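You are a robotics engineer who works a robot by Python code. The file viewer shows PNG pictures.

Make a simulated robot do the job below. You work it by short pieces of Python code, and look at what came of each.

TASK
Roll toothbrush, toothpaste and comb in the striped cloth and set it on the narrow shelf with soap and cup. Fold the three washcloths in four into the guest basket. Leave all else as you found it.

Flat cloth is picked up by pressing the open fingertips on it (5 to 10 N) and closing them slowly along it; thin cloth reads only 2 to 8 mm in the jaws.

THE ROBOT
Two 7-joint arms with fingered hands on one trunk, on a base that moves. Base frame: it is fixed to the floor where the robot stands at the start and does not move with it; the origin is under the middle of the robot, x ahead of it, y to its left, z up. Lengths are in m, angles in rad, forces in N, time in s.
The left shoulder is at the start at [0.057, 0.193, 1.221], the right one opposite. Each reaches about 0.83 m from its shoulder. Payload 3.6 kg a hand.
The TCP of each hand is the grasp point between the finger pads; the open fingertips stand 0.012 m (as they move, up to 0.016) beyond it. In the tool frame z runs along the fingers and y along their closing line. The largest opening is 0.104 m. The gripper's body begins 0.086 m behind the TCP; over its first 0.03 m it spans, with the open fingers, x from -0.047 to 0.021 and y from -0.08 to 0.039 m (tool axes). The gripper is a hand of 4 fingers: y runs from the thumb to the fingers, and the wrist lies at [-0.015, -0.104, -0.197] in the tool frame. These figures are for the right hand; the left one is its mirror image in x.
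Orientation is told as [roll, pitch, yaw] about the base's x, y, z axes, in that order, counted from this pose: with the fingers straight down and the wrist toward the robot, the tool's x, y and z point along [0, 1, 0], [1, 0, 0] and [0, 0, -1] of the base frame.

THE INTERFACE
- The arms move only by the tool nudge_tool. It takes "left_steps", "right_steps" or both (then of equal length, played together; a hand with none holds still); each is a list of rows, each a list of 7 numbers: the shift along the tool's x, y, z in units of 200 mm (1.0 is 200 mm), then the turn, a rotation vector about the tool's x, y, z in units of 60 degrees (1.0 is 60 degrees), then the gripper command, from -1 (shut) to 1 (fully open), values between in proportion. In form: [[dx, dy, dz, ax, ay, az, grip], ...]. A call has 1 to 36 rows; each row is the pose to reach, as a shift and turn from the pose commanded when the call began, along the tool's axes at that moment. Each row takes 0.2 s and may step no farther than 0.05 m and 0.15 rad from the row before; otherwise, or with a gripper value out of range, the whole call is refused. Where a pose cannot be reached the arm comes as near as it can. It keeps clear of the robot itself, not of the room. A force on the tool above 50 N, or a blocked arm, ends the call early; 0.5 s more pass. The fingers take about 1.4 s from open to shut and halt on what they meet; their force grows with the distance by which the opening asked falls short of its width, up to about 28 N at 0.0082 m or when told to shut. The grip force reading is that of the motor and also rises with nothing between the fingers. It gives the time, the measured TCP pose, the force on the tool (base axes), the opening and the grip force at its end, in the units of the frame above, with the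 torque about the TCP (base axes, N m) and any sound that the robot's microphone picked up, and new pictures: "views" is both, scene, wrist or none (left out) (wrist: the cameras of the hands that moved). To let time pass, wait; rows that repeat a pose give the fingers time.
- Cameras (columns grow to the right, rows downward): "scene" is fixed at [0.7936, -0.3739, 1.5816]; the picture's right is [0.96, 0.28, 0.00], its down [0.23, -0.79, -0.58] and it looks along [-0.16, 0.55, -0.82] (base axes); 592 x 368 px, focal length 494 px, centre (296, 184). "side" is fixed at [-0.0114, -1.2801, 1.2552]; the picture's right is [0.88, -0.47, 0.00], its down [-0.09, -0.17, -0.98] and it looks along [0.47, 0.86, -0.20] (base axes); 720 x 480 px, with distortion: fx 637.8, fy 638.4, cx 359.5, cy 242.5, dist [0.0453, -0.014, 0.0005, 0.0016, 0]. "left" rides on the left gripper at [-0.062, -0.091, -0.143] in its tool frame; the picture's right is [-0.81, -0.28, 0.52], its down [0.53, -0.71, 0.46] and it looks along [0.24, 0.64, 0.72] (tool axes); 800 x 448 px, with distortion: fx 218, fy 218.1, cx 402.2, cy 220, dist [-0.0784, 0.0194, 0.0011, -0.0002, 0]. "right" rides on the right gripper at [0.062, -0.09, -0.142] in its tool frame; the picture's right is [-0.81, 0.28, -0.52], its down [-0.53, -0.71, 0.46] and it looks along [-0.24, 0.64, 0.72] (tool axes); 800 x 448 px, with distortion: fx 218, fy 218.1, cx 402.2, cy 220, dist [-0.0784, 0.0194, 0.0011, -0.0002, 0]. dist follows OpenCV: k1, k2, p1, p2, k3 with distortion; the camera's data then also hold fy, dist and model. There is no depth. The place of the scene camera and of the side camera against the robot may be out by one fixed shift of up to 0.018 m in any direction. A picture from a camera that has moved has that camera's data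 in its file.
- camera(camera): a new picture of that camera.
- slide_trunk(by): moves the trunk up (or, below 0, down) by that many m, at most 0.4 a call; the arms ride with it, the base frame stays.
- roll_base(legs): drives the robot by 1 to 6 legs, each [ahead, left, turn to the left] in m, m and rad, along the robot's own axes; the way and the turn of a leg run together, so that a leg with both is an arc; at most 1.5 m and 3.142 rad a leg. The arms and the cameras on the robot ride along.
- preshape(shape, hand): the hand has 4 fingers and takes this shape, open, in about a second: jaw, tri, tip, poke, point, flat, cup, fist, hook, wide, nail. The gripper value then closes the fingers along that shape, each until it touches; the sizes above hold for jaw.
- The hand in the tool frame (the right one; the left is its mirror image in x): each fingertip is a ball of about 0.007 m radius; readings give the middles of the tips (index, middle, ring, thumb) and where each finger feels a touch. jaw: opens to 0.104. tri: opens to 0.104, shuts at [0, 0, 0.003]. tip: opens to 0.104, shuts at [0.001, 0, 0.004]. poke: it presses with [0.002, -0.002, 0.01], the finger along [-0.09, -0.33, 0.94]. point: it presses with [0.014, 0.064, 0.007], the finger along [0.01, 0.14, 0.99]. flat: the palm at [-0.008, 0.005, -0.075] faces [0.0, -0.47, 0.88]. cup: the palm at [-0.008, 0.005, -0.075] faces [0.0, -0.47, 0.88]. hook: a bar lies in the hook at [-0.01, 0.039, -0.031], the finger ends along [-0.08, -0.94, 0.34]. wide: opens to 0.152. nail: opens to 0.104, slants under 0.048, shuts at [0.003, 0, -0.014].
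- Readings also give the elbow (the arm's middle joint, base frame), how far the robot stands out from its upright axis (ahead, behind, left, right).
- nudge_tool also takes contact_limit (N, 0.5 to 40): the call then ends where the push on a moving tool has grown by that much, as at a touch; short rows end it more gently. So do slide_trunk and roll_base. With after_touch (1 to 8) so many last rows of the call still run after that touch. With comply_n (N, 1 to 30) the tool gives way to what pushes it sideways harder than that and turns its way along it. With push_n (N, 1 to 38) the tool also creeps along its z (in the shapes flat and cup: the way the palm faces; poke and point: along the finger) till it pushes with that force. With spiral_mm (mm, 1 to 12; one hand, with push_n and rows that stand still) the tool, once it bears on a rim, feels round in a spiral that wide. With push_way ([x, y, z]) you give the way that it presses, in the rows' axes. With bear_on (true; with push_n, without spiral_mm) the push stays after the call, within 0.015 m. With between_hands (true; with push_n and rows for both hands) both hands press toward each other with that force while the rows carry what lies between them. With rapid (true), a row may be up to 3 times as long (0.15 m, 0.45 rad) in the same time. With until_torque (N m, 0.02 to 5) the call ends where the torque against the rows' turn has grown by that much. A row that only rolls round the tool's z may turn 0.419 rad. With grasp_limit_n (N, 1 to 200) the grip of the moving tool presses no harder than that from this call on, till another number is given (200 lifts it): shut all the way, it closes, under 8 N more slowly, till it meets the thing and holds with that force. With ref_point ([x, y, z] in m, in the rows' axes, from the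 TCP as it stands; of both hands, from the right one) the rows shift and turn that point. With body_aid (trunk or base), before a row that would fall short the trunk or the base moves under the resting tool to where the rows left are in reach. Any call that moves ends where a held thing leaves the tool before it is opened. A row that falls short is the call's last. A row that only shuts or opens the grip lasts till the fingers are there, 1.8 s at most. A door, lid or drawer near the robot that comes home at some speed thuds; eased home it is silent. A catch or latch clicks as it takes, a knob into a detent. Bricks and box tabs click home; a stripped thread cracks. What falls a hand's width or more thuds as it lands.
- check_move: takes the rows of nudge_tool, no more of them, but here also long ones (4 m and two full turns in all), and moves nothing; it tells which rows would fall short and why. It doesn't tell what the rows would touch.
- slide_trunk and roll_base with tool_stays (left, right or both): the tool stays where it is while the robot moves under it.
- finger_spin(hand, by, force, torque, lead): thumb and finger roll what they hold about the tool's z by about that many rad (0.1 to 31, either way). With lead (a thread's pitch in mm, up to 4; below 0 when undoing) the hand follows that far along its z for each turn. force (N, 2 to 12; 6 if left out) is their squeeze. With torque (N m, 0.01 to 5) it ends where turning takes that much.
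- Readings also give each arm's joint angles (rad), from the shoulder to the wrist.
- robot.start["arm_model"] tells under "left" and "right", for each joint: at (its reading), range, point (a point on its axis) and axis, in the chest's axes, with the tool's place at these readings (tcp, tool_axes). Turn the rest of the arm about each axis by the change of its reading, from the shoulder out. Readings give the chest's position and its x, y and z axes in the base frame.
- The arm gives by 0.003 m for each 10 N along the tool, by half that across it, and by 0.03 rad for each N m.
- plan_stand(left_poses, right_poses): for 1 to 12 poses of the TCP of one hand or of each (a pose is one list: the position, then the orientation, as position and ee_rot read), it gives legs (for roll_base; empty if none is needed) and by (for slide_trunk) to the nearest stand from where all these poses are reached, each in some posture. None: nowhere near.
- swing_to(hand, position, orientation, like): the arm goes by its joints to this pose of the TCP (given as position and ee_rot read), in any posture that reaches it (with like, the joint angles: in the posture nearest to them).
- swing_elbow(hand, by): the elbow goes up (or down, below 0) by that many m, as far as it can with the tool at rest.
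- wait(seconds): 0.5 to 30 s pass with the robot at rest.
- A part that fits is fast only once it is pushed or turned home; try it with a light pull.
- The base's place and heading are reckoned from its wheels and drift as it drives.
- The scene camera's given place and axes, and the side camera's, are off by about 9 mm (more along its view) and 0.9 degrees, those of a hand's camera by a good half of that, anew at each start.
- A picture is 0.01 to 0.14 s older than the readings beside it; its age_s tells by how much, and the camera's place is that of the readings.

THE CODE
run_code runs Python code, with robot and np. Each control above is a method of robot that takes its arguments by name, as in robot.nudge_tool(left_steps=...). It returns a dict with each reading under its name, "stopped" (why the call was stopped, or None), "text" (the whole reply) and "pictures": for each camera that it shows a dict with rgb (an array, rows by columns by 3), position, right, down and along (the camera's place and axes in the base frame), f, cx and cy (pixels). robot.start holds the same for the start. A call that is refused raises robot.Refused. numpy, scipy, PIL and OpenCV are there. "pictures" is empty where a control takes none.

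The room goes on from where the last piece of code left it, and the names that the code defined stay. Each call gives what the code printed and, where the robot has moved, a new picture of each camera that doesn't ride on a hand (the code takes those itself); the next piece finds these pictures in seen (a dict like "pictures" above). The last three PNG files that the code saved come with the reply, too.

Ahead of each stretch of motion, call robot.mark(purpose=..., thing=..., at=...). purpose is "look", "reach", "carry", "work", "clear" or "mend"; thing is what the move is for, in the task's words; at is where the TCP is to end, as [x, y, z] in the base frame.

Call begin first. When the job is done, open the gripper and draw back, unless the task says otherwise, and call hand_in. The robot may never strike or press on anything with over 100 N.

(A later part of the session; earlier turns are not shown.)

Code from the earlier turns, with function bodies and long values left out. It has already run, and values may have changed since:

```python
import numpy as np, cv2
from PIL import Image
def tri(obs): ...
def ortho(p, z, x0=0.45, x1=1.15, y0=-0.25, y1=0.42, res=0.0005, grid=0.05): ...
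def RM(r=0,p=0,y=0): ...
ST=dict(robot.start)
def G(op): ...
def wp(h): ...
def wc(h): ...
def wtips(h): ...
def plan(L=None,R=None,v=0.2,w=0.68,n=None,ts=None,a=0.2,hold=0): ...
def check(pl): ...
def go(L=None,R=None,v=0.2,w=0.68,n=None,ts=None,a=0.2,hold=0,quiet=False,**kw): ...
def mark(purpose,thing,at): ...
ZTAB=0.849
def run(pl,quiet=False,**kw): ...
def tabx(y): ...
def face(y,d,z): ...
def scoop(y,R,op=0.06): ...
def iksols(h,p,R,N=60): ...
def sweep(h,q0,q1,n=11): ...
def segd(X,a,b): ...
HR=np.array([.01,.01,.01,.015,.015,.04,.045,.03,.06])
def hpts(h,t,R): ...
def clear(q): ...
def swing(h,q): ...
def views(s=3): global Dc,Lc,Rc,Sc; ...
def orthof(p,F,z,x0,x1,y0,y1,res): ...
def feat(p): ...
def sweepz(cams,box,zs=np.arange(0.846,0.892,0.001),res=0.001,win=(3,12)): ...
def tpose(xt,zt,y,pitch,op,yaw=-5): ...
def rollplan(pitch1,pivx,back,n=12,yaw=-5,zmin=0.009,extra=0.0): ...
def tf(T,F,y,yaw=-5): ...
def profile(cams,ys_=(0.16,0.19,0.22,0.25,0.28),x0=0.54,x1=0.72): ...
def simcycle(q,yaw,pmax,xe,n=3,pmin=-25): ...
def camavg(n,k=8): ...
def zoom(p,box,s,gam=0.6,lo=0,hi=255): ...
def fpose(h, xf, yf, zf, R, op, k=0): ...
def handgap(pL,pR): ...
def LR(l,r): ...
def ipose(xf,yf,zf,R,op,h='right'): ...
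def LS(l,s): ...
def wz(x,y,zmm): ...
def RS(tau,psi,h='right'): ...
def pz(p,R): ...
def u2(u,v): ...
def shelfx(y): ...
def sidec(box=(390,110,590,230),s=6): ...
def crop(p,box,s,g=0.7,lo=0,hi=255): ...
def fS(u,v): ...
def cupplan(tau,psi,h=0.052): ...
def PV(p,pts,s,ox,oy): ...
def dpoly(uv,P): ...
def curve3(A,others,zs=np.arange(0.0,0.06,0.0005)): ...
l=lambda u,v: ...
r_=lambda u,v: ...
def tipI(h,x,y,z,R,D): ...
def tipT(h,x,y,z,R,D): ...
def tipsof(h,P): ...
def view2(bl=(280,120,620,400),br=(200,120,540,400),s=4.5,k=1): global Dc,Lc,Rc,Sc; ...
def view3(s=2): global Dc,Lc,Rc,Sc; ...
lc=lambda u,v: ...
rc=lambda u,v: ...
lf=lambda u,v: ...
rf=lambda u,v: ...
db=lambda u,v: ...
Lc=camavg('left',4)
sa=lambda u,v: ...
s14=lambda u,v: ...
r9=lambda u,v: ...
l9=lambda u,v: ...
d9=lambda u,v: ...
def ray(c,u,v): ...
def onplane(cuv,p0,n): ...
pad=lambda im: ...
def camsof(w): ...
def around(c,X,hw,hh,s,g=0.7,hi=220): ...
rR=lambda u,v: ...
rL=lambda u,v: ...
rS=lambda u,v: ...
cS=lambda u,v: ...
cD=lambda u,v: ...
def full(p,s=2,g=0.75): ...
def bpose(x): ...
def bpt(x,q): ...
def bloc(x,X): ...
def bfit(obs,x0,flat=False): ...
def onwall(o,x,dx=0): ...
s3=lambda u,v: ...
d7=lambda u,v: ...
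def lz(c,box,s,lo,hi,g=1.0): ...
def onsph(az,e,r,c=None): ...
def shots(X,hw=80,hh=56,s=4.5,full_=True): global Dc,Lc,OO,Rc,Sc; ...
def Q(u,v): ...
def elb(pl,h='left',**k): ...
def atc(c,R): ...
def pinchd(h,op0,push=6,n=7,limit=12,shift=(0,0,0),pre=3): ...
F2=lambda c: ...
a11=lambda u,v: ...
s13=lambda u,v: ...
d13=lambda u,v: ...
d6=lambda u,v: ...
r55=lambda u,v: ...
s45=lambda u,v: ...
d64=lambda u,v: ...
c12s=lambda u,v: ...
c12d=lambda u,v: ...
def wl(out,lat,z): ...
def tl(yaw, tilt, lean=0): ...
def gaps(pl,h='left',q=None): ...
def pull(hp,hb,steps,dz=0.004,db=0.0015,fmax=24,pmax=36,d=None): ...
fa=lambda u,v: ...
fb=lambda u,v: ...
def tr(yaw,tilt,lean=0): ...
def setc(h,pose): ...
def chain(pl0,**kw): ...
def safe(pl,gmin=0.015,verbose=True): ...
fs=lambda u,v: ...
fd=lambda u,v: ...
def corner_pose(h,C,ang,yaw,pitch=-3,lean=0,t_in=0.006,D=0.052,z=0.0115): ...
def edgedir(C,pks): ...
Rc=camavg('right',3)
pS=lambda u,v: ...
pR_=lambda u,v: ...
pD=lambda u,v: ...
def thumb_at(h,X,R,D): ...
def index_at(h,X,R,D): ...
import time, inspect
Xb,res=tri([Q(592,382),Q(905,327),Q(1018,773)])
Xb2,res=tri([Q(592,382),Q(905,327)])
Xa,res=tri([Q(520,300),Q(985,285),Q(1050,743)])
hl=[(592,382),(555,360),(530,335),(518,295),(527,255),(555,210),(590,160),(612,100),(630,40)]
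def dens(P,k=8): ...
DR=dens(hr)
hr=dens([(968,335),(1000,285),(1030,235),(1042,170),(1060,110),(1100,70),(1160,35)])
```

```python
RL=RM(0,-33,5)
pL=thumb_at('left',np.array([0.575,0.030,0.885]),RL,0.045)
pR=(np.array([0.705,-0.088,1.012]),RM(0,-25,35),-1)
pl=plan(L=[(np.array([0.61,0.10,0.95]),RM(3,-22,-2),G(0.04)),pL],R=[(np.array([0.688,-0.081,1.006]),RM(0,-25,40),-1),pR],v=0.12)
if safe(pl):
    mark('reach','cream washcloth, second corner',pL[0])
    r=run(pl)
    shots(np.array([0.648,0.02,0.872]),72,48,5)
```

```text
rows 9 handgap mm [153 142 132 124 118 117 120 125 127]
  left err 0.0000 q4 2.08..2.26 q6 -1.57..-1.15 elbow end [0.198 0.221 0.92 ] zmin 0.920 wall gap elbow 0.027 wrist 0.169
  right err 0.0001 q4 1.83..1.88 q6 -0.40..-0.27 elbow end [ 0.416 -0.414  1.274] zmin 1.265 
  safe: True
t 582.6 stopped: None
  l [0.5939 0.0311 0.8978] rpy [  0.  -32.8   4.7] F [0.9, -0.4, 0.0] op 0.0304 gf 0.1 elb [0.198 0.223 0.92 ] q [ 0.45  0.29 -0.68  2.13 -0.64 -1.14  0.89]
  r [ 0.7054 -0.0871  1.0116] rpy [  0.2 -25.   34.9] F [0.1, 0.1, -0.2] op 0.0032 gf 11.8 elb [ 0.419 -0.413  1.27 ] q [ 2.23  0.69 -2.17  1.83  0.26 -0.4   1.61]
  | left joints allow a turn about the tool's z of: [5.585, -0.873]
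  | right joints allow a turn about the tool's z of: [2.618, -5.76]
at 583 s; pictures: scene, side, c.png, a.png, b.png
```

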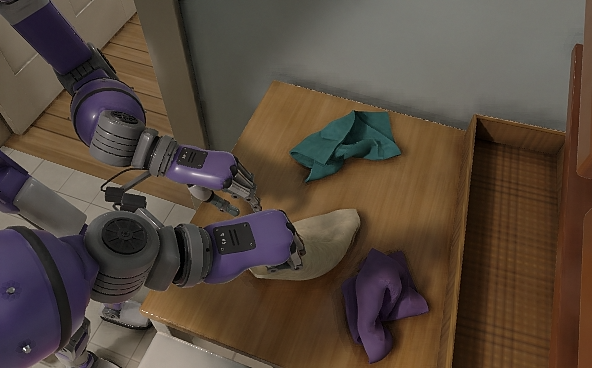

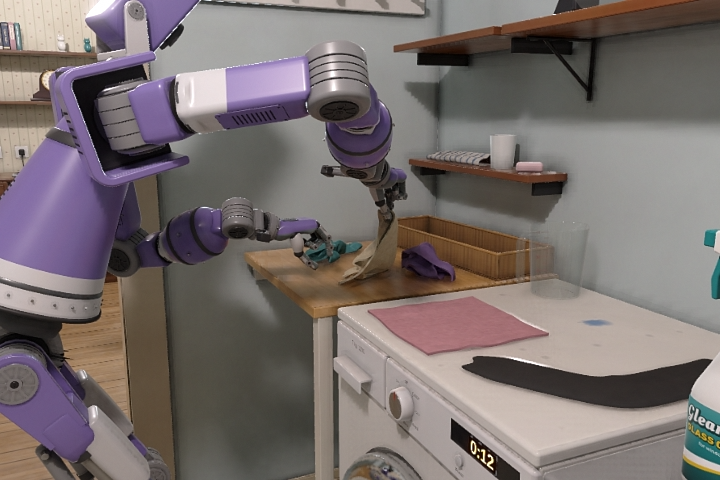

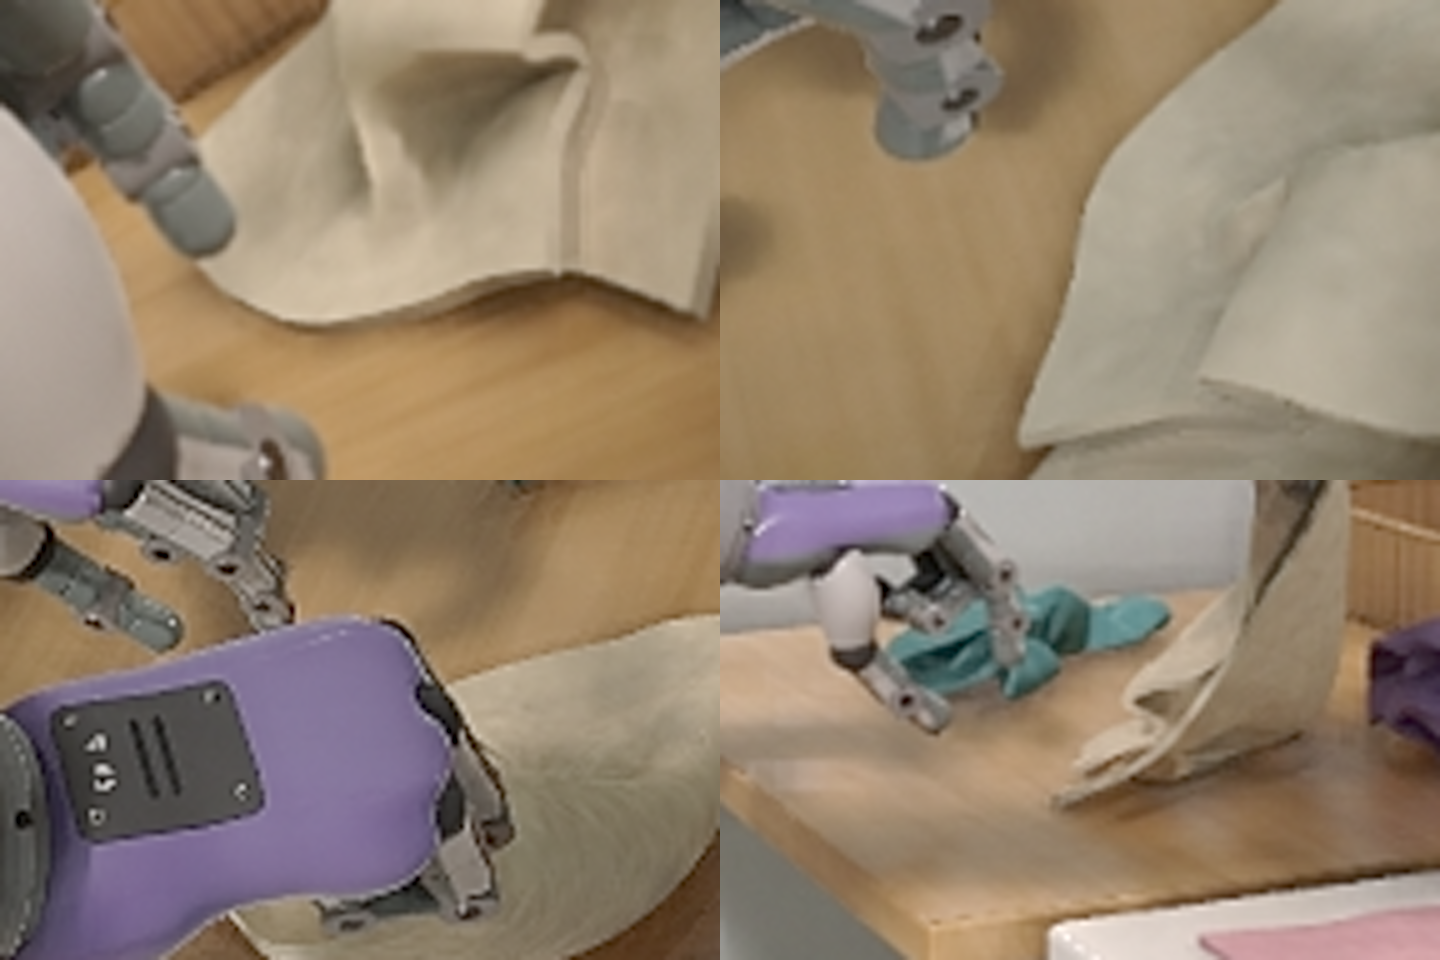

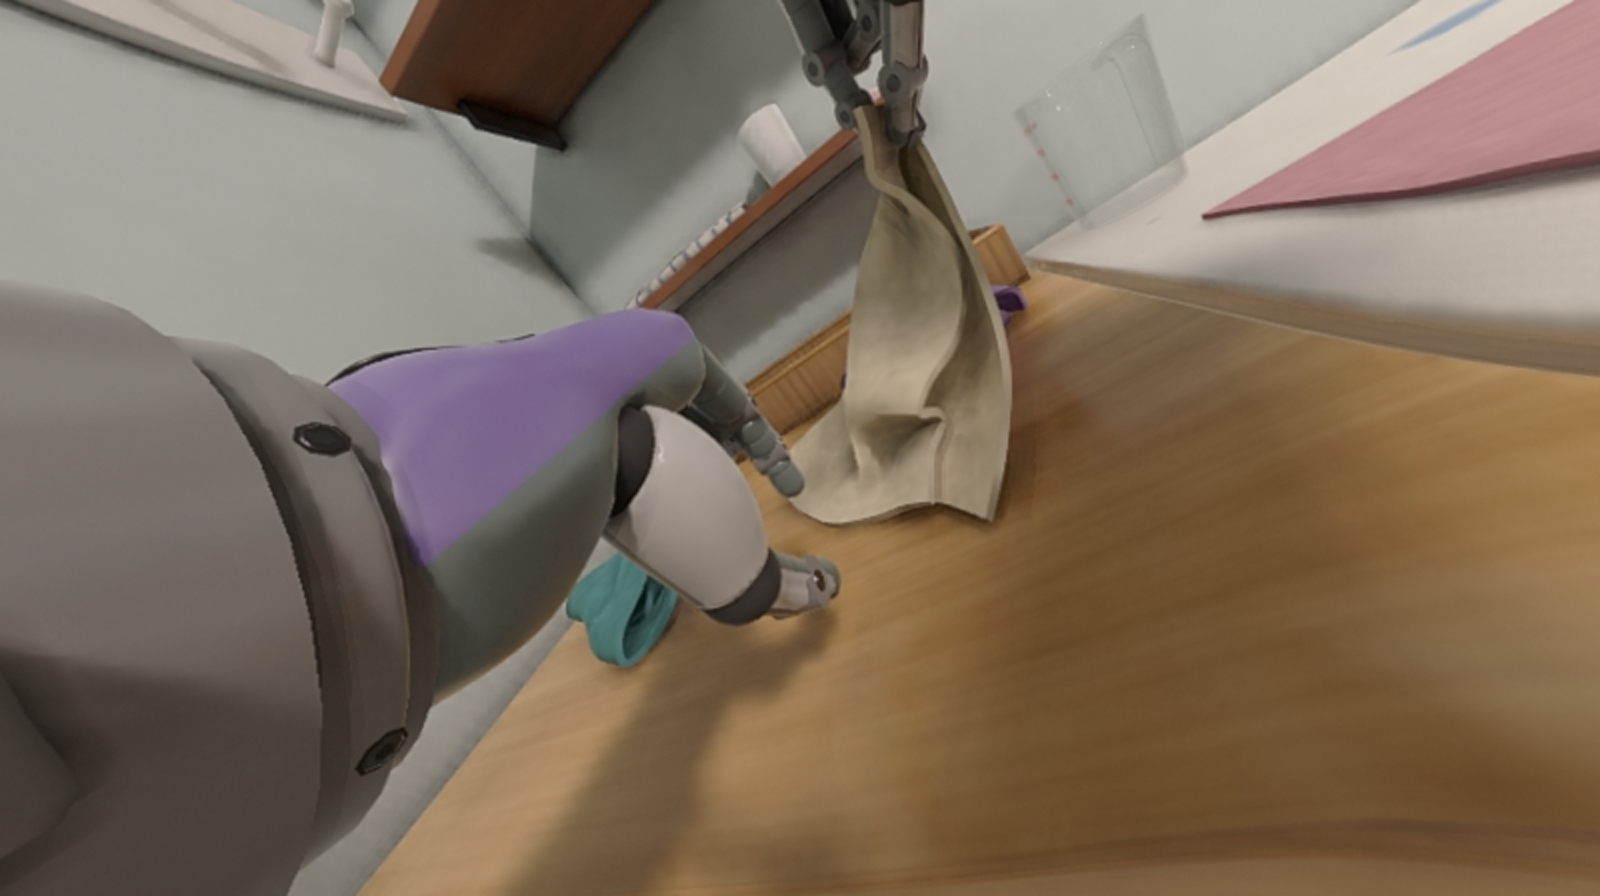

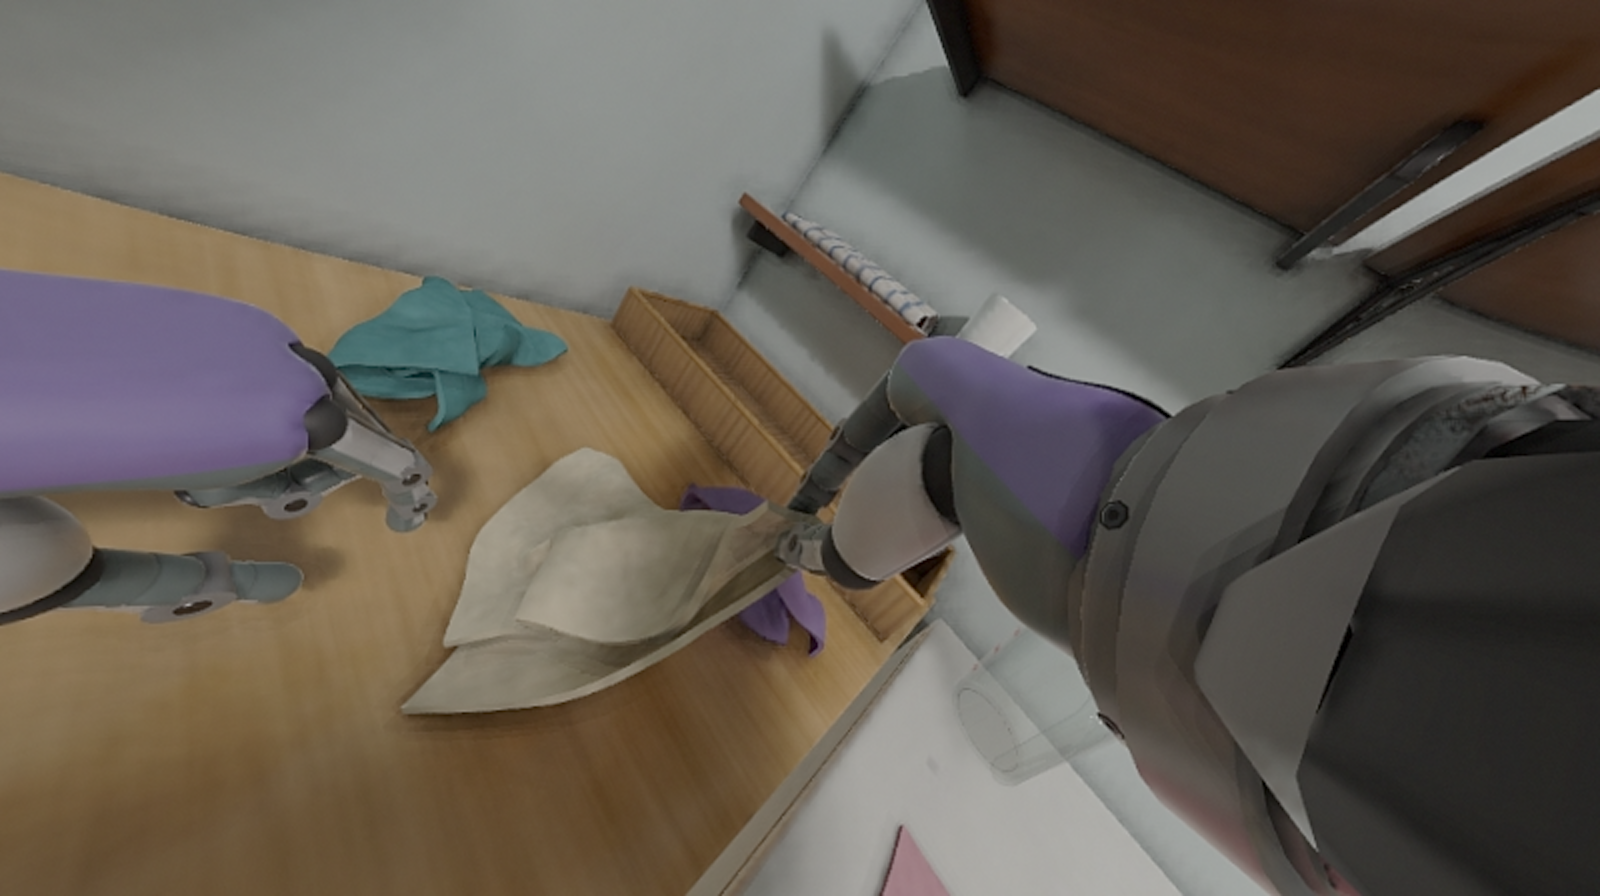

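```python
print('c',tri([Q(562,272),Q(1022,440),Q(1082,770)]),tri([Q(562,272),Q(1022,440)]))
print('nose',tri([Q(530,55),Q(1200,378),Q(1125,700)]))
print('b',tri([Q(705,315),F2(Rc)(403,710),Q(1052,802)]))
hr=dens([(1022,440),(1032,395),(1058,335),(1072,280),(1085,210),(1110,160),(1160,105),(1220,55)])
for u,v in [(540,272),(500,280),(460,294),(420,309),(370,319),(320,322),(270,312),(220,285)]:
    c=[tri([Q(u,v),Q(*p)]) for p in hr]; i=np.argmin([x[1][0] for x in c]); print((u,v),hr[i].round(),c[i][0].round(4),c[i][1])
print(wtips('left'))
Image.fromarray(np.hstack([lz(Lc,(390,190,510,280),6,60,230),lz(Rc,(190,260,310,350),6,40,170)])).save('a.png')
```

```text
c (array([ 0.62828806, -0.01260258,  0.85870193]), [1.8, 1.3, 1.2]) (array([ 0.62823805, -0.01231941,  0.85775296]), [1.4, 1.4])
nose (array([ 0.64439797, -0.02783375,  0.89282191]), [1.8, 1.5, 1.3])
b (array([ 0.6057908 , -0.03159655,  0.85210173]), [1.3, 1.7, 1.2])
(540, 272) [1023.  434.] [ 0.6288 -0.0101  0.8588] [0.1, 0.1]
(500, 280) [1035.  388.] [ 0.6339 -0.0016  0.8584] [0.3, 0.3]
(460, 294) [1055.  342.] [0.6414 0.0084 0.8554] [0.2, 0.2]
(420, 309) [1067.  301.] [0.6478 0.0188 0.8528] [0.0, 0.0]
(370, 319) [1078.  245.] [0.6549 0.0319 0.8525] [0.2, 0.2]
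(320, 322) [1094.  191.] [0.6626 0.0448 0.8535] [0.1, 0.1]
(270, 312) [1141.  126.] [0.6792 0.0607 0.8538] [0.2, 0.2]
(220, 285) [1212.   61.] [0.7034 0.0774 0.8559] [0.7, 0.7]
[[0.61513645 0.03261999 0.90724457]
 [0.56424037 0.03755398 0.93487778]
 [0.5567305  0.05329004 0.94004675]
 [0.57657331 0.02994176 0.88230543]]
at 583 s; pictures: a.png
```

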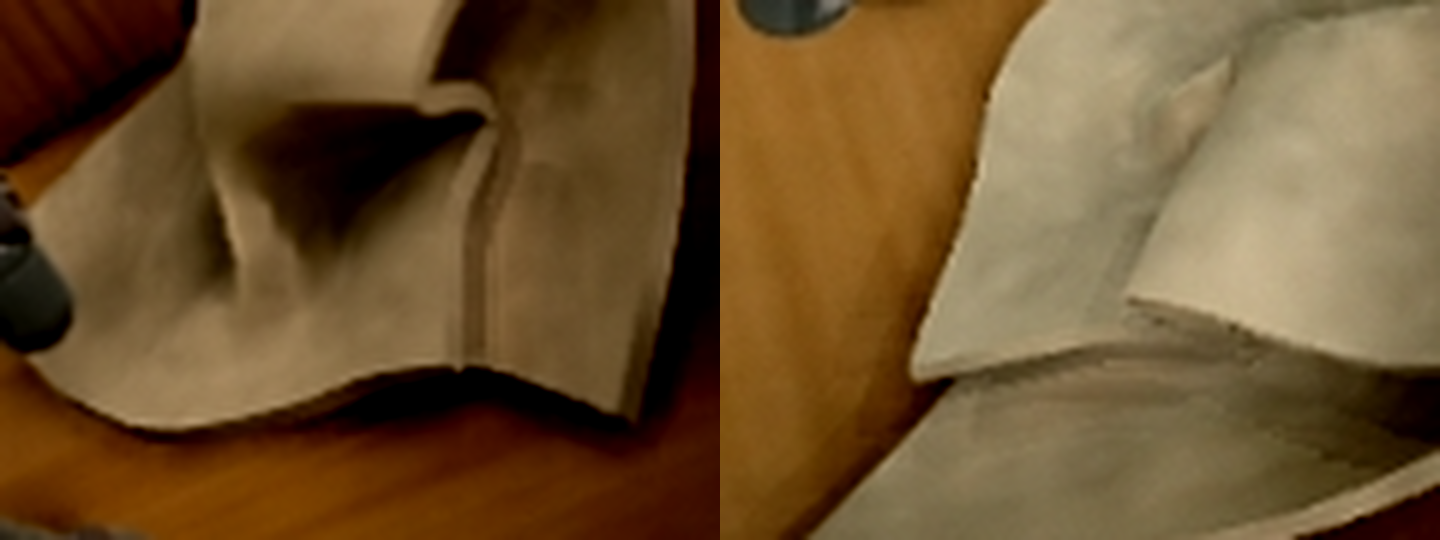

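```python
RL=RM(0,-27,12)
X=np.array([0.659,0.024,0.868])
p1=thumb_at('left',X+[-0.025,0.003,0.022],RL,0.02); p2=thumb_at('left',X,RL,0.0145)
pl=plan(L=[p1,(p2[0],RL,-1)],v=0.1)
if safe(pl):
    mark('reach','cream washcloth, second corner',p2[0]-[0,0,0.008])
    r=run(pl,quiet=True,grasp_limit_n=8)
    r=go(L=[(p2[0]-[0,0,0.013],RL,-1)],n=6,a=0,contact_limit=2.5)
    print(wtips('left').round(4), ST['left_ft_force'])
    shots(np.array([0.648,0.01,0.862]),72,48,5,full_=False)
```

```text
rows 6 handgap mm [116  94  81  79  80  82]
  left err 0.0001 q4 1.81..2.10 q6 -1.28..-1.18 elbow end [0.261 0.172 0.927] zmin 0.919 wall gap elbow 0.126 wrist 0.305
  safe: True
t 586.4 stopped: stopped in row 6 (left hand): the force on the tool changed by as much as was asked; the commanded pose now lies on the row's line, as far along as the tool got
  l [0.6623 0.0267 0.8657] rpy [  0.3 -27.2  11.8] F [1.1, 0.3, 1.8] op 0.0 gf 8.4 elb [0.274 0.192 0.933] q [ 0.7   0.21 -0.73  1.8  -0.56 -1.23  1.01]
  | left joints allow a turn about the tool's z of: [3.84, -1.222]
  | stopped in row 6 (left hand): the force on the tool changed by as much as was asked; the commanded pose now lies on the row's line, as far along as the tool got
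[[0.6669 0.0266 0.8638]
 [0.6325 0.0287 0.9169]
 [0.6248 0.0441 0.9225]
 [0.6577 0.0258 0.8605]] [1.1, 0.3, 1.8]
at 586 s; pictures: scene, side, c.png
```

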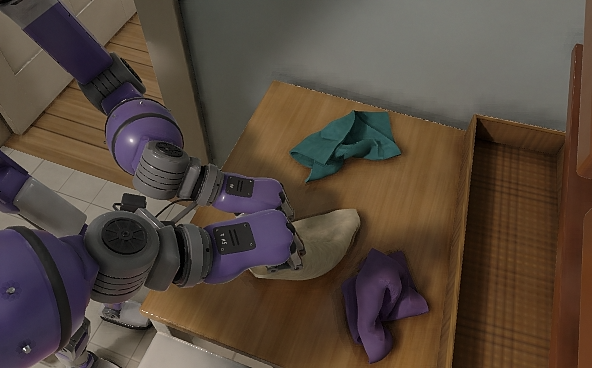

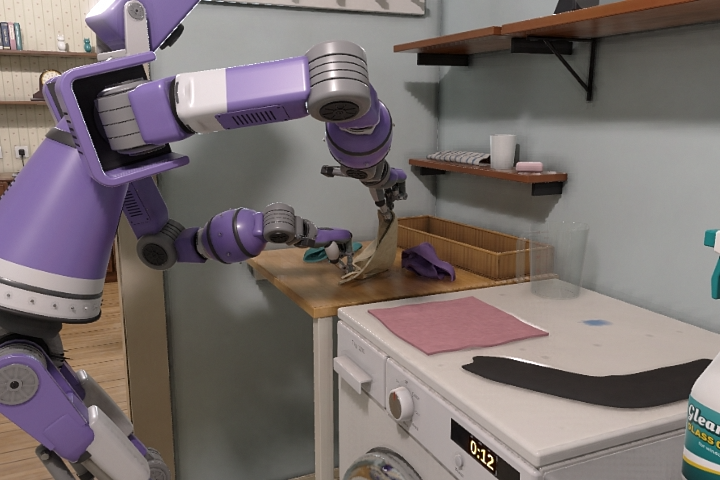

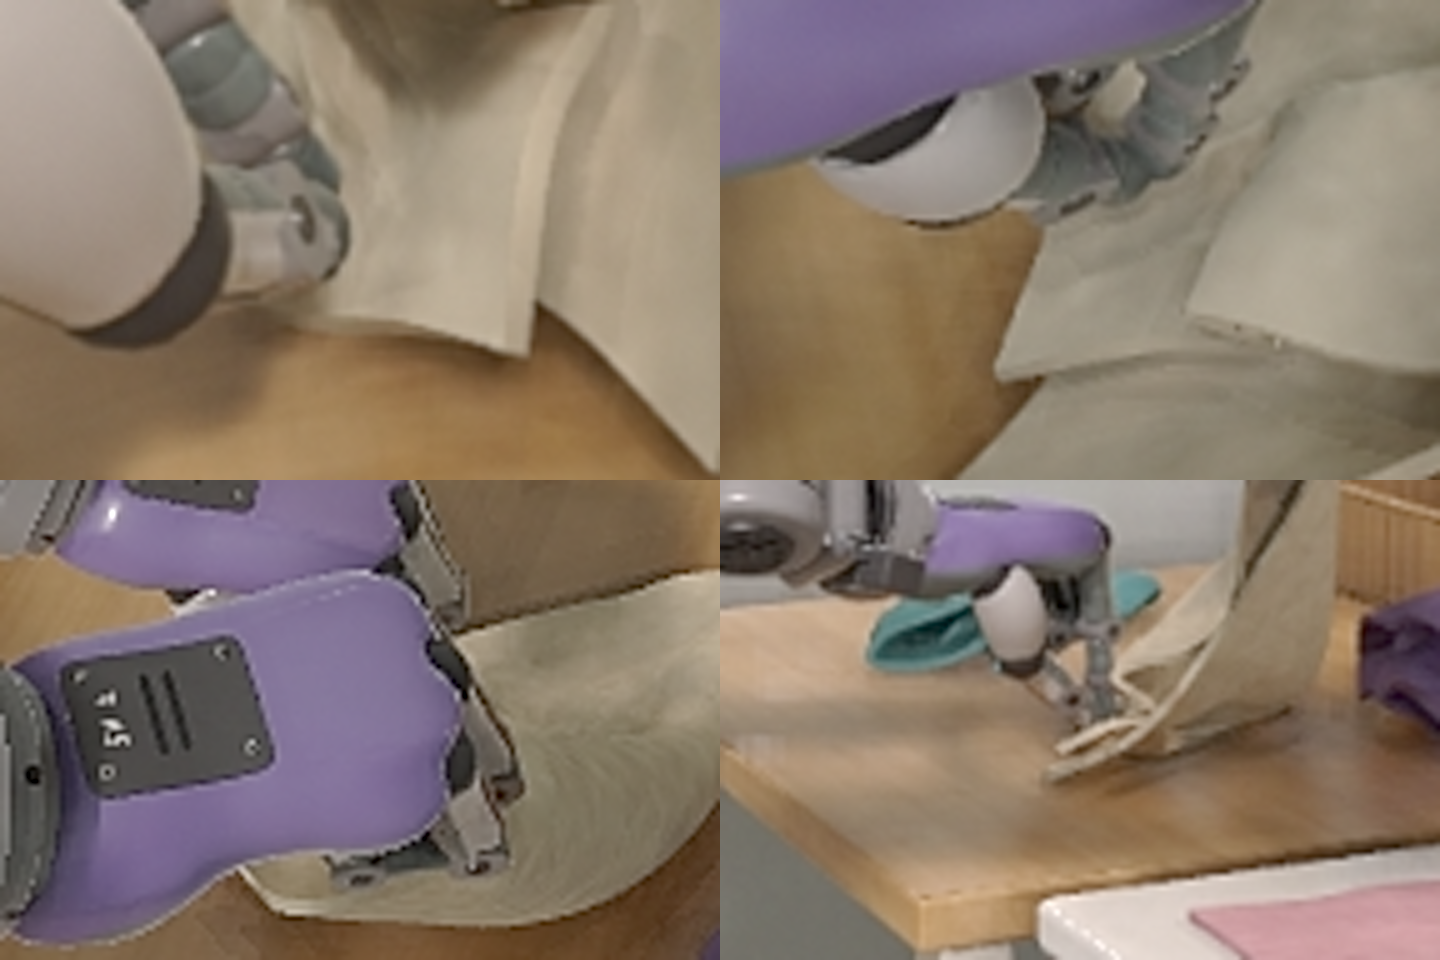

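```python
p0,R_=wc('left'); z=wp('left')[0][2]-0.0012
Lw=[(np.array([0.655,0.040,z]),RM(0,-27,10),-1),(np.array([0.620,0.078,z]),RM(0,-27,0),-1),(np.array([0.570,0.094,z]),RM(0,-27,-8),-1),(np.array([0.523,0.098,z]),RM(0,-27,-12),-1)]
Rw=[(np.array([0.703,-0.078,1.008]),RM(0,-25,35),-1),(np.array([0.690,-0.040,0.995]),RM(0,-25,33),-1),(np.array([0.665,-0.018,0.980]),RM(0,-25,30),-1),(np.array([0.640,-0.005,0.968]),RM(0,-25,30),-1)]
pl=plan(L=Lw,R=Rw,v=0.07)
pl={h:[ (wc(h)[0]-([0,0,0.001] if h=='left' else 0),wc(h)[1],-1)]+pl[h] for h in pl}
if safe(pl):
    mark('work','cream washcloth: slide its corner over the table edge',Lw[-1][0])
    r=run(pl)
    shots(np.array([0.53,0.07,0.862]),90,60,4)
```

```text
rows 18 handgap mm [ 90  90  92  95 100 107 110 113 115 116 118 115 112 110 108 107 107 107]
  left err 0.0001 q4 1.80..2.31 q6 -1.22..-0.85 elbow end [0.156 0.367 0.998] zmin 0.934 wall gap elbow -0.026 wrist 0.182
  right err 0.0002 q4 1.83..2.00 q6 -0.88..-0.40 elbow end [ 0.45  -0.364  1.229] zmin 1.229 
  safe: False
at 586 s; pictures: none, as the robot has not moved
```

```python
for yw,pt in ((10,-27),(0,-20),(10,-18),(20,-27),(-8,-15)):
    Lw=[(np.array([0.655,0.040,z]),RM(0,-27,12),-1),(np.array([0.620,0.078,z]),RM(0,(-27*2+pt)/3,(24+yw)/3),-1),(np.array([0.570,0.094,z]),RM(0,(-27+2*pt)/3,(12+2*yw)/3),-1),(np.array([0.523,0.098,z]),RM(0,pt,yw),-1)]
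    pl=plan(L=Lw,R=Rw,v=0.07); print(yw,pt); o=gaps(pl); print(o[-1][2][3].round(3),o[-1][2][5].round(3))
```

```text
10 -27
  elb [137 134 128 120 110  99  90  83  76  70  65  60  56  53  50  49  48]
  wr  [320 316 310 302 291 281 272 267 262 259 256 255 253 253 252 252 252]
  qmin [ 0.28  0.21 -0.73  1.8  -0.63 -1.24  1.01] qmax [ 0.7   0.54 -0.66  2.3  -0.51 -1.22  1.08] err 0.0002
[0.15  0.293 0.945] [0.341 0.081 0.993]
0 -20
  elb [137 134 128 119 107  93  80  70  61  52  43  36  29  22  17  14  13]
  wr  [320 316 310 301 288 274 262 254 246 240 235 231 227 223 221 220 219]
  qmin [ 0.34  0.21 -0.73  1.8  -0.56 -1.23  0.94] qmax [ 0.7   0.66 -0.63  2.34 -0.28 -1.2   1.01] err 0.0002
[0.169 0.327 0.965] [0.357 0.113 1.014]
10 -18
  elb [137 134 128 120 110 100  91  84  78  72  67  62  59  55  53  51  51]
  wr  [320 316 310 301 290 280 271 265 260 256 253 251 249 248 247 247 247]
  qmin [ 0.36  0.21 -0.73  1.8  -0.56 -1.38  0.96] qmax [ 0.7   0.52 -0.63  2.32 -0.39 -1.22  1.01] err 0.0002
[0.172 0.289 0.943] [0.363 0.085 1.02 ]
20 -27
  elb [137 133 128 121 113 106 101  97  93  90  87  86  85  85  85  85  85]
  wr  [320 316 310 302 294 287 282 279 277 276 276 277 278 280 282 283 283]
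  qmin [ 0.3   0.21 -0.73  1.8  -0.76 -1.4   1.01] qmax [ 0.7   0.41 -0.67  2.25 -0.54 -1.22  1.11] err 0.0002
[0.154 0.256 0.928] [0.346 0.05  0.993]
-8 -15
  elb [137 134 128 119 105  88  73  60  49  38  27  18   9   0  -6 -10 -11]
  wr  [320 316 310 300 285 269 254 243 234 226 219 213 208 203 200 198 197]
  qmin [ 0.42  0.21 -0.73  1.8  -0.56 -1.23  0.84] qmax [ 0.7   0.75 -0.61  2.34 -0.02 -1.16  1.01] err 0.0002
[0.187 0.35  0.984] [0.375 0.134 1.028]
at 586 s; pictures: none, as the robot has not moved
```

```python
Lw=[(np.array([0.655,0.040,z]),RM(0,-27,12),-1),(np.array([0.620,0.076,z]),RM(0,-27,11),-1),(np.array([0.570,0.088,z]),RM(0,-27,10),-1),(np.array([0.523,0.090,z]),RM(0,-27,9),-1)]
Rw=[(np.array([0.703,-0.078,1.008]),RM(0,-25,35),-1),(np.array([0.690,-0.042,0.995]),RM(0,-25,33),-1),(np.array([0.665,-0.024,0.980]),RM(0,-25,30),-1),(np.array([0.640,-0.014,0.968]),RM(0,-25,30),-1)]
pl=plan(L=Lw,R=Rw,v=0.07)
pl={h:[ (wc(h)[0]-([0,0,0.001] if h=='left' else 0),wc(h)[1],-1)]+pl[h] for h in pl}
if safe(pl):
    mark('work','cream washcloth: slide its corner over the table edge',Lw[-1][0])
    r=run(pl)
    shots(np.array([0.53,0.06,0.862]),90,60,4)
```

```text
rows 18 handgap mm [90 89 90 92 93 95 97 98 96 94 92 91 90 89 90 90 90 90]
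  left err 0.0002 q4 1.80..2.29 q6 -1.24..-1.21 elbow end [0.152 0.29  0.943] zmin 0.933 wall gap elbow 0.051 wrist 0.257
  right err 0.0002 q4 1.83..2.01 q6 -0.87..-0.40 elbow end [ 0.446 -0.372  1.23 ] zmin 1.230 
  safe: True
t 590.3 stopped: None
  l [0.5238 0.0881 0.8653] rpy [ -0.5 -26.8   9.5] F [0.4, 0.0, 2.2] op 0.0 gf 7.8 elb [0.154 0.288 0.941] q [ 0.29  0.52 -0.69  2.29 -0.62 -1.25  1.07]
  r [ 0.6404 -0.0137  0.9686] rpy [  0.3 -25.1  30.2] F [-1.0, -0.2, -0.5] op 0.0032 gf 12.3 elb [ 0.444 -0.375  1.226] q [ 2.03  0.55 -2.05  2.01  0.14 -0.86  1.74]
  | left joints allow a turn about the tool's z of: [3.84, -0.873]
  | right joints allow a turn about the tool's z of: [2.094, -5.76]
at 590 s; pictures: scene, side, c.png, a.png, b.png
```

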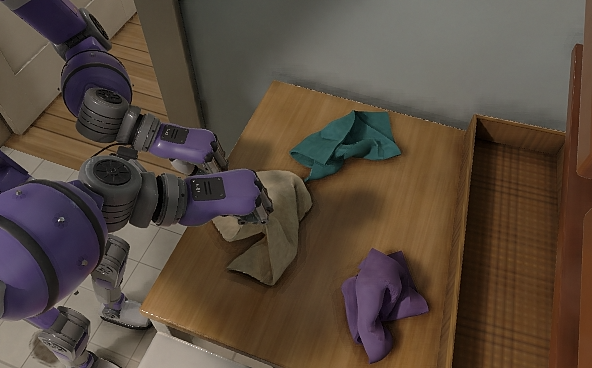

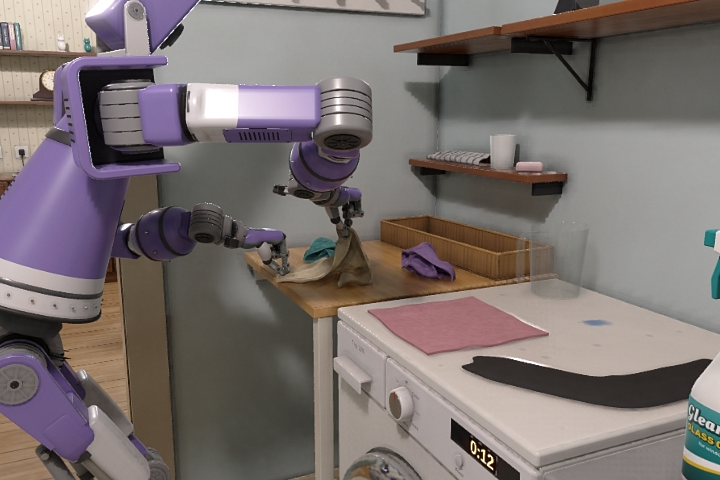

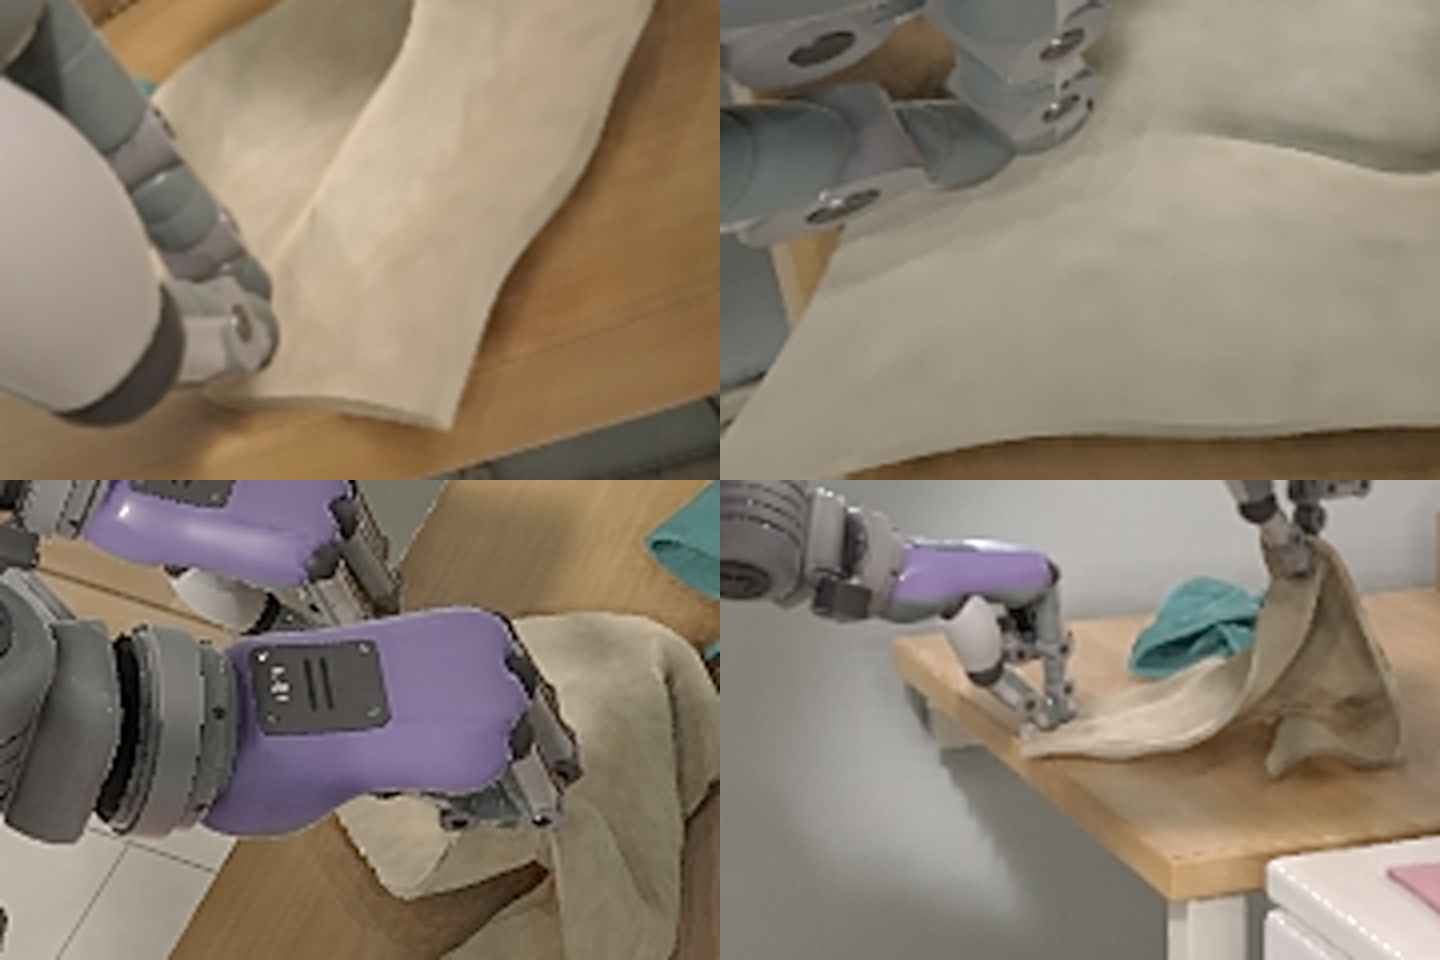

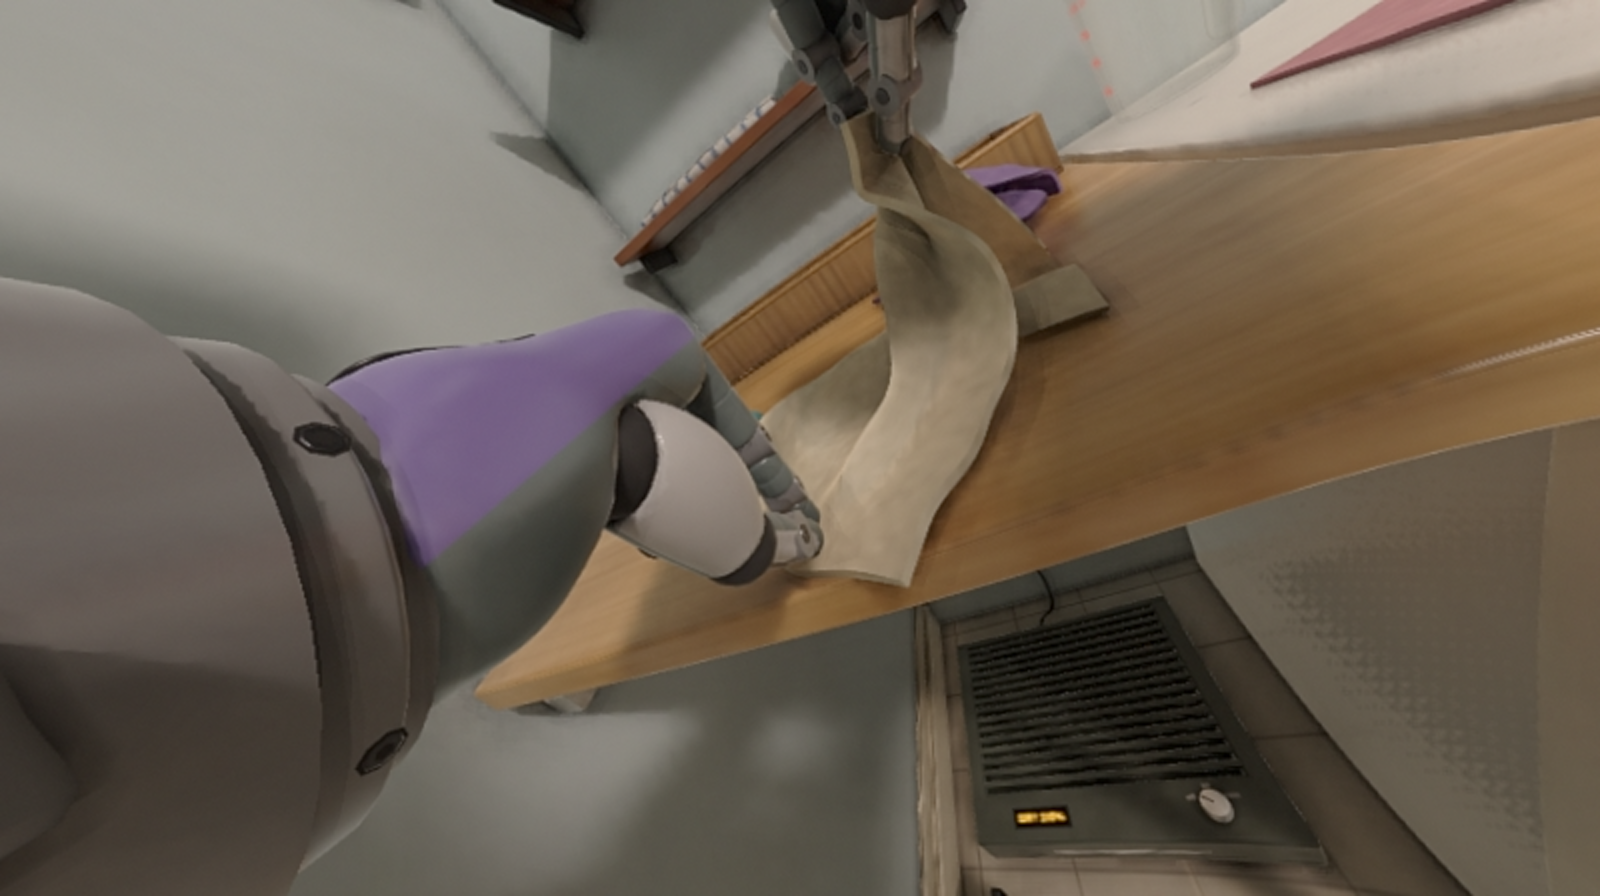

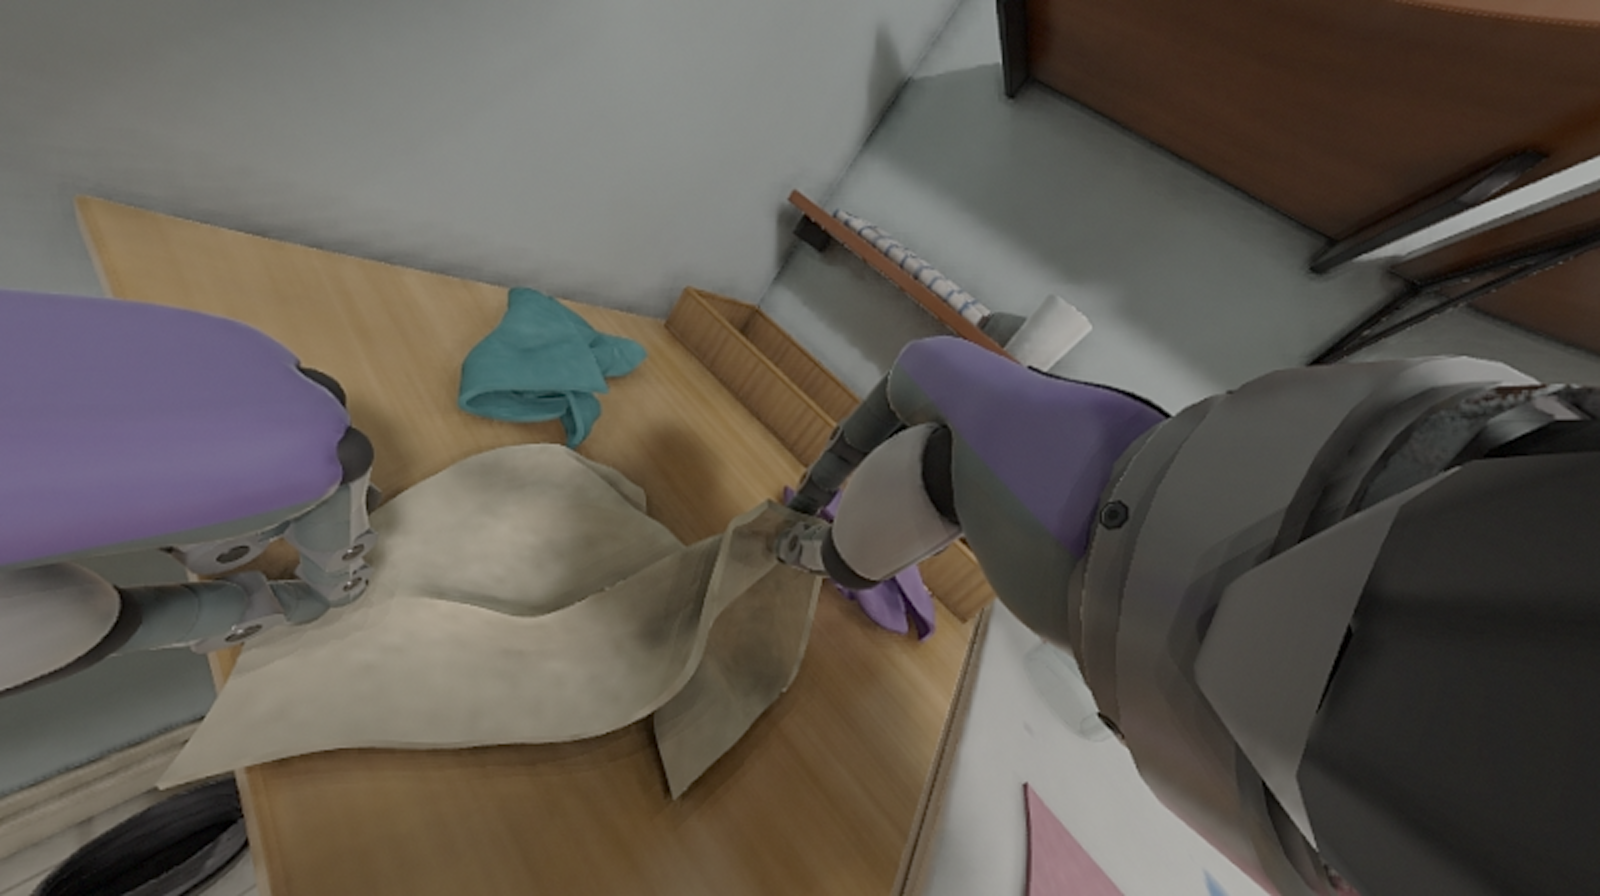

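```python
C,res=tri([F2(Lc)(908,585),F2(Rc)(158,787),Q(1022,755)]); print(C.round(4),res,tabx(C[1]))
print(tri([F2(Lc)(908,585),F2(Rc)(158,787)]))
hr=dens([(158,787),(240,766),(330,748),(420,746),(540,740),(620,725)])
for u,v in [(920,555),(932,525),(955,490),(980,450)]:
    c=[tri([F2(Lc)(u,v),F2(Rc)(*p)]) for p in hr]; i=np.argmin([x[1][0] for x in c]); print((u,v),hr[i].round(),c[i][0].round(4),c[i][1])
hr=dens([(158,787),(200,728),(245,645)])
for u,v in [(880,577),(850,572),(820,571)]:
    c=[tri([F2(Lc)(u,v),F2(Rc)(*p)]) for p in hr]; i=np.argmin([x[1][0] for x in c]); print((u,v),hr[i].round(),c[i][0].round(4),c[i][1])
print(wtips('left').round(4))
```

```text
[0.4901 0.0518 0.8509] [0.2, 0.2, 0.4] 0.5021543771169216
(array([0.49031354, 0.05175068, 0.85099559]), [0.0, 0.0])
(920, 555) [240. 766.] [0.5007 0.0465 0.8508] [0.1, 0.1]
(932, 525) [296. 755.] [0.5093 0.0401 0.8533] [0.2, 0.2]
(955, 490) [375. 747.] [0.5244 0.0301 0.8511] [0.3, 0.3]
(980, 450) [450. 744.] [0.5413 0.0168 0.8506] [0.3, 0.3]
(880, 577) [195. 735.] [0.4962 0.0607 0.8526] [0.1, 0.1]
(850, 572) [222. 686.] [0.5023 0.0717 0.8538] [0.1, 0.1]
(820, 571) [239. 655.] [0.5064 0.0815 0.8552] [1.8, 1.8]
[[0.53   0.0868 0.8636]
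 [0.4943 0.092  0.9166]
 [0.4874 0.1079 0.9221]
 [0.5197 0.0882 0.8606]]
at 590 s; pictures: none, as the robot has not moved
```

```python
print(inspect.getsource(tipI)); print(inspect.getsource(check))
RL=RM(0,-35,10)
p0,R_=wc('left')
W=[(p0+[-0.004,-0.002,0.014],R_,-1),thumb_at('left',np.array([0.478,0.066,0.872]),RM(0,-31,10),0.032),thumb_at('left',np.array([0.464,0.050,0.852]),RL,0.043),thumb_at('left',np.array([0.470,0.048,0.840]),RL,0.045)]
pl=plan(L=W,v=0.08)
ok=safe(pl); check(pl)
```

```text
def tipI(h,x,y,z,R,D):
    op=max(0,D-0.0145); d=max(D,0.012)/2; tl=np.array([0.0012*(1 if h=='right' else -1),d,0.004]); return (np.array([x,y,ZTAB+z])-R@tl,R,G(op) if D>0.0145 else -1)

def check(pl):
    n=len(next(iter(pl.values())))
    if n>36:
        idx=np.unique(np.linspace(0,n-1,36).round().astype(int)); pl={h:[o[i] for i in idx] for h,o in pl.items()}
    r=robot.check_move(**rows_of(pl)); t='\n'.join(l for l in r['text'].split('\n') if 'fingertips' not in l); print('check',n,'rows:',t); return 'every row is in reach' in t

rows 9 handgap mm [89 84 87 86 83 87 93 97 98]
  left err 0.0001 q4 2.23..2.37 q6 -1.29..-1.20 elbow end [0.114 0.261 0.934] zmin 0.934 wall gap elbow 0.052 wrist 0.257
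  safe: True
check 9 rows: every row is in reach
at 590 s; pictures: scene, side
```

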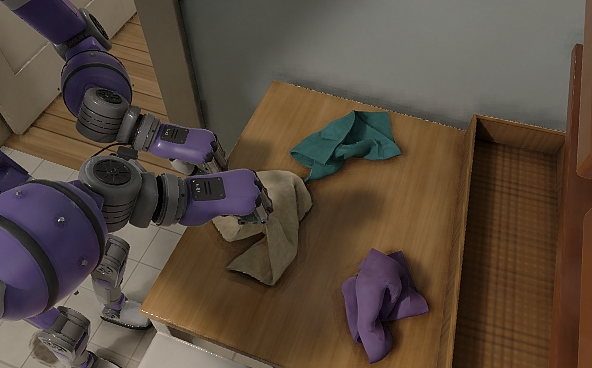

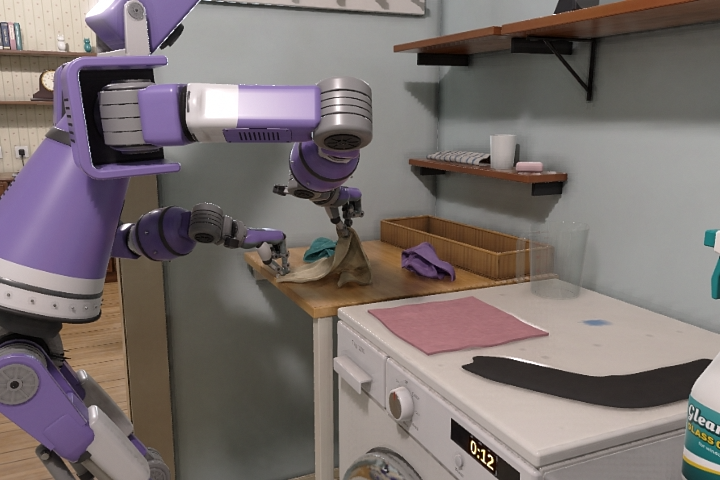

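```python
W[-1]=thumb_at('left',np.array([0.469,0.048,0.843]),RL,0.045)
pl=plan(L=W,v=0.08)
mark('reach','cream washcloth, second corner',W[-1][0])
r=run(pl); print(wtips('left').round(4))
shots(np.array([0.50,0.055,0.852]),72,48,5,full_=False)
```

```text
t 592.5 stopped: None
  l [0.4857 0.051  0.858 ] rpy [ -0.5 -34.6  10.3] F [0.5, -0.4, -0.3] op 0.0302 gf 0.1 elb [0.114 0.262 0.936] q [ 0.18  0.44 -0.85  2.24 -1.03 -1.21  1.23]
  | left joints allow a turn about the tool's z of: [3.316, -0.698]
[[0.5054 0.0546 0.8676]
 [0.4548 0.0534 0.8946]
 [0.4458 0.0691 0.8992]
 [0.4685 0.0478 0.8424]]
at 592 s; pictures: scene, side, c.png
```

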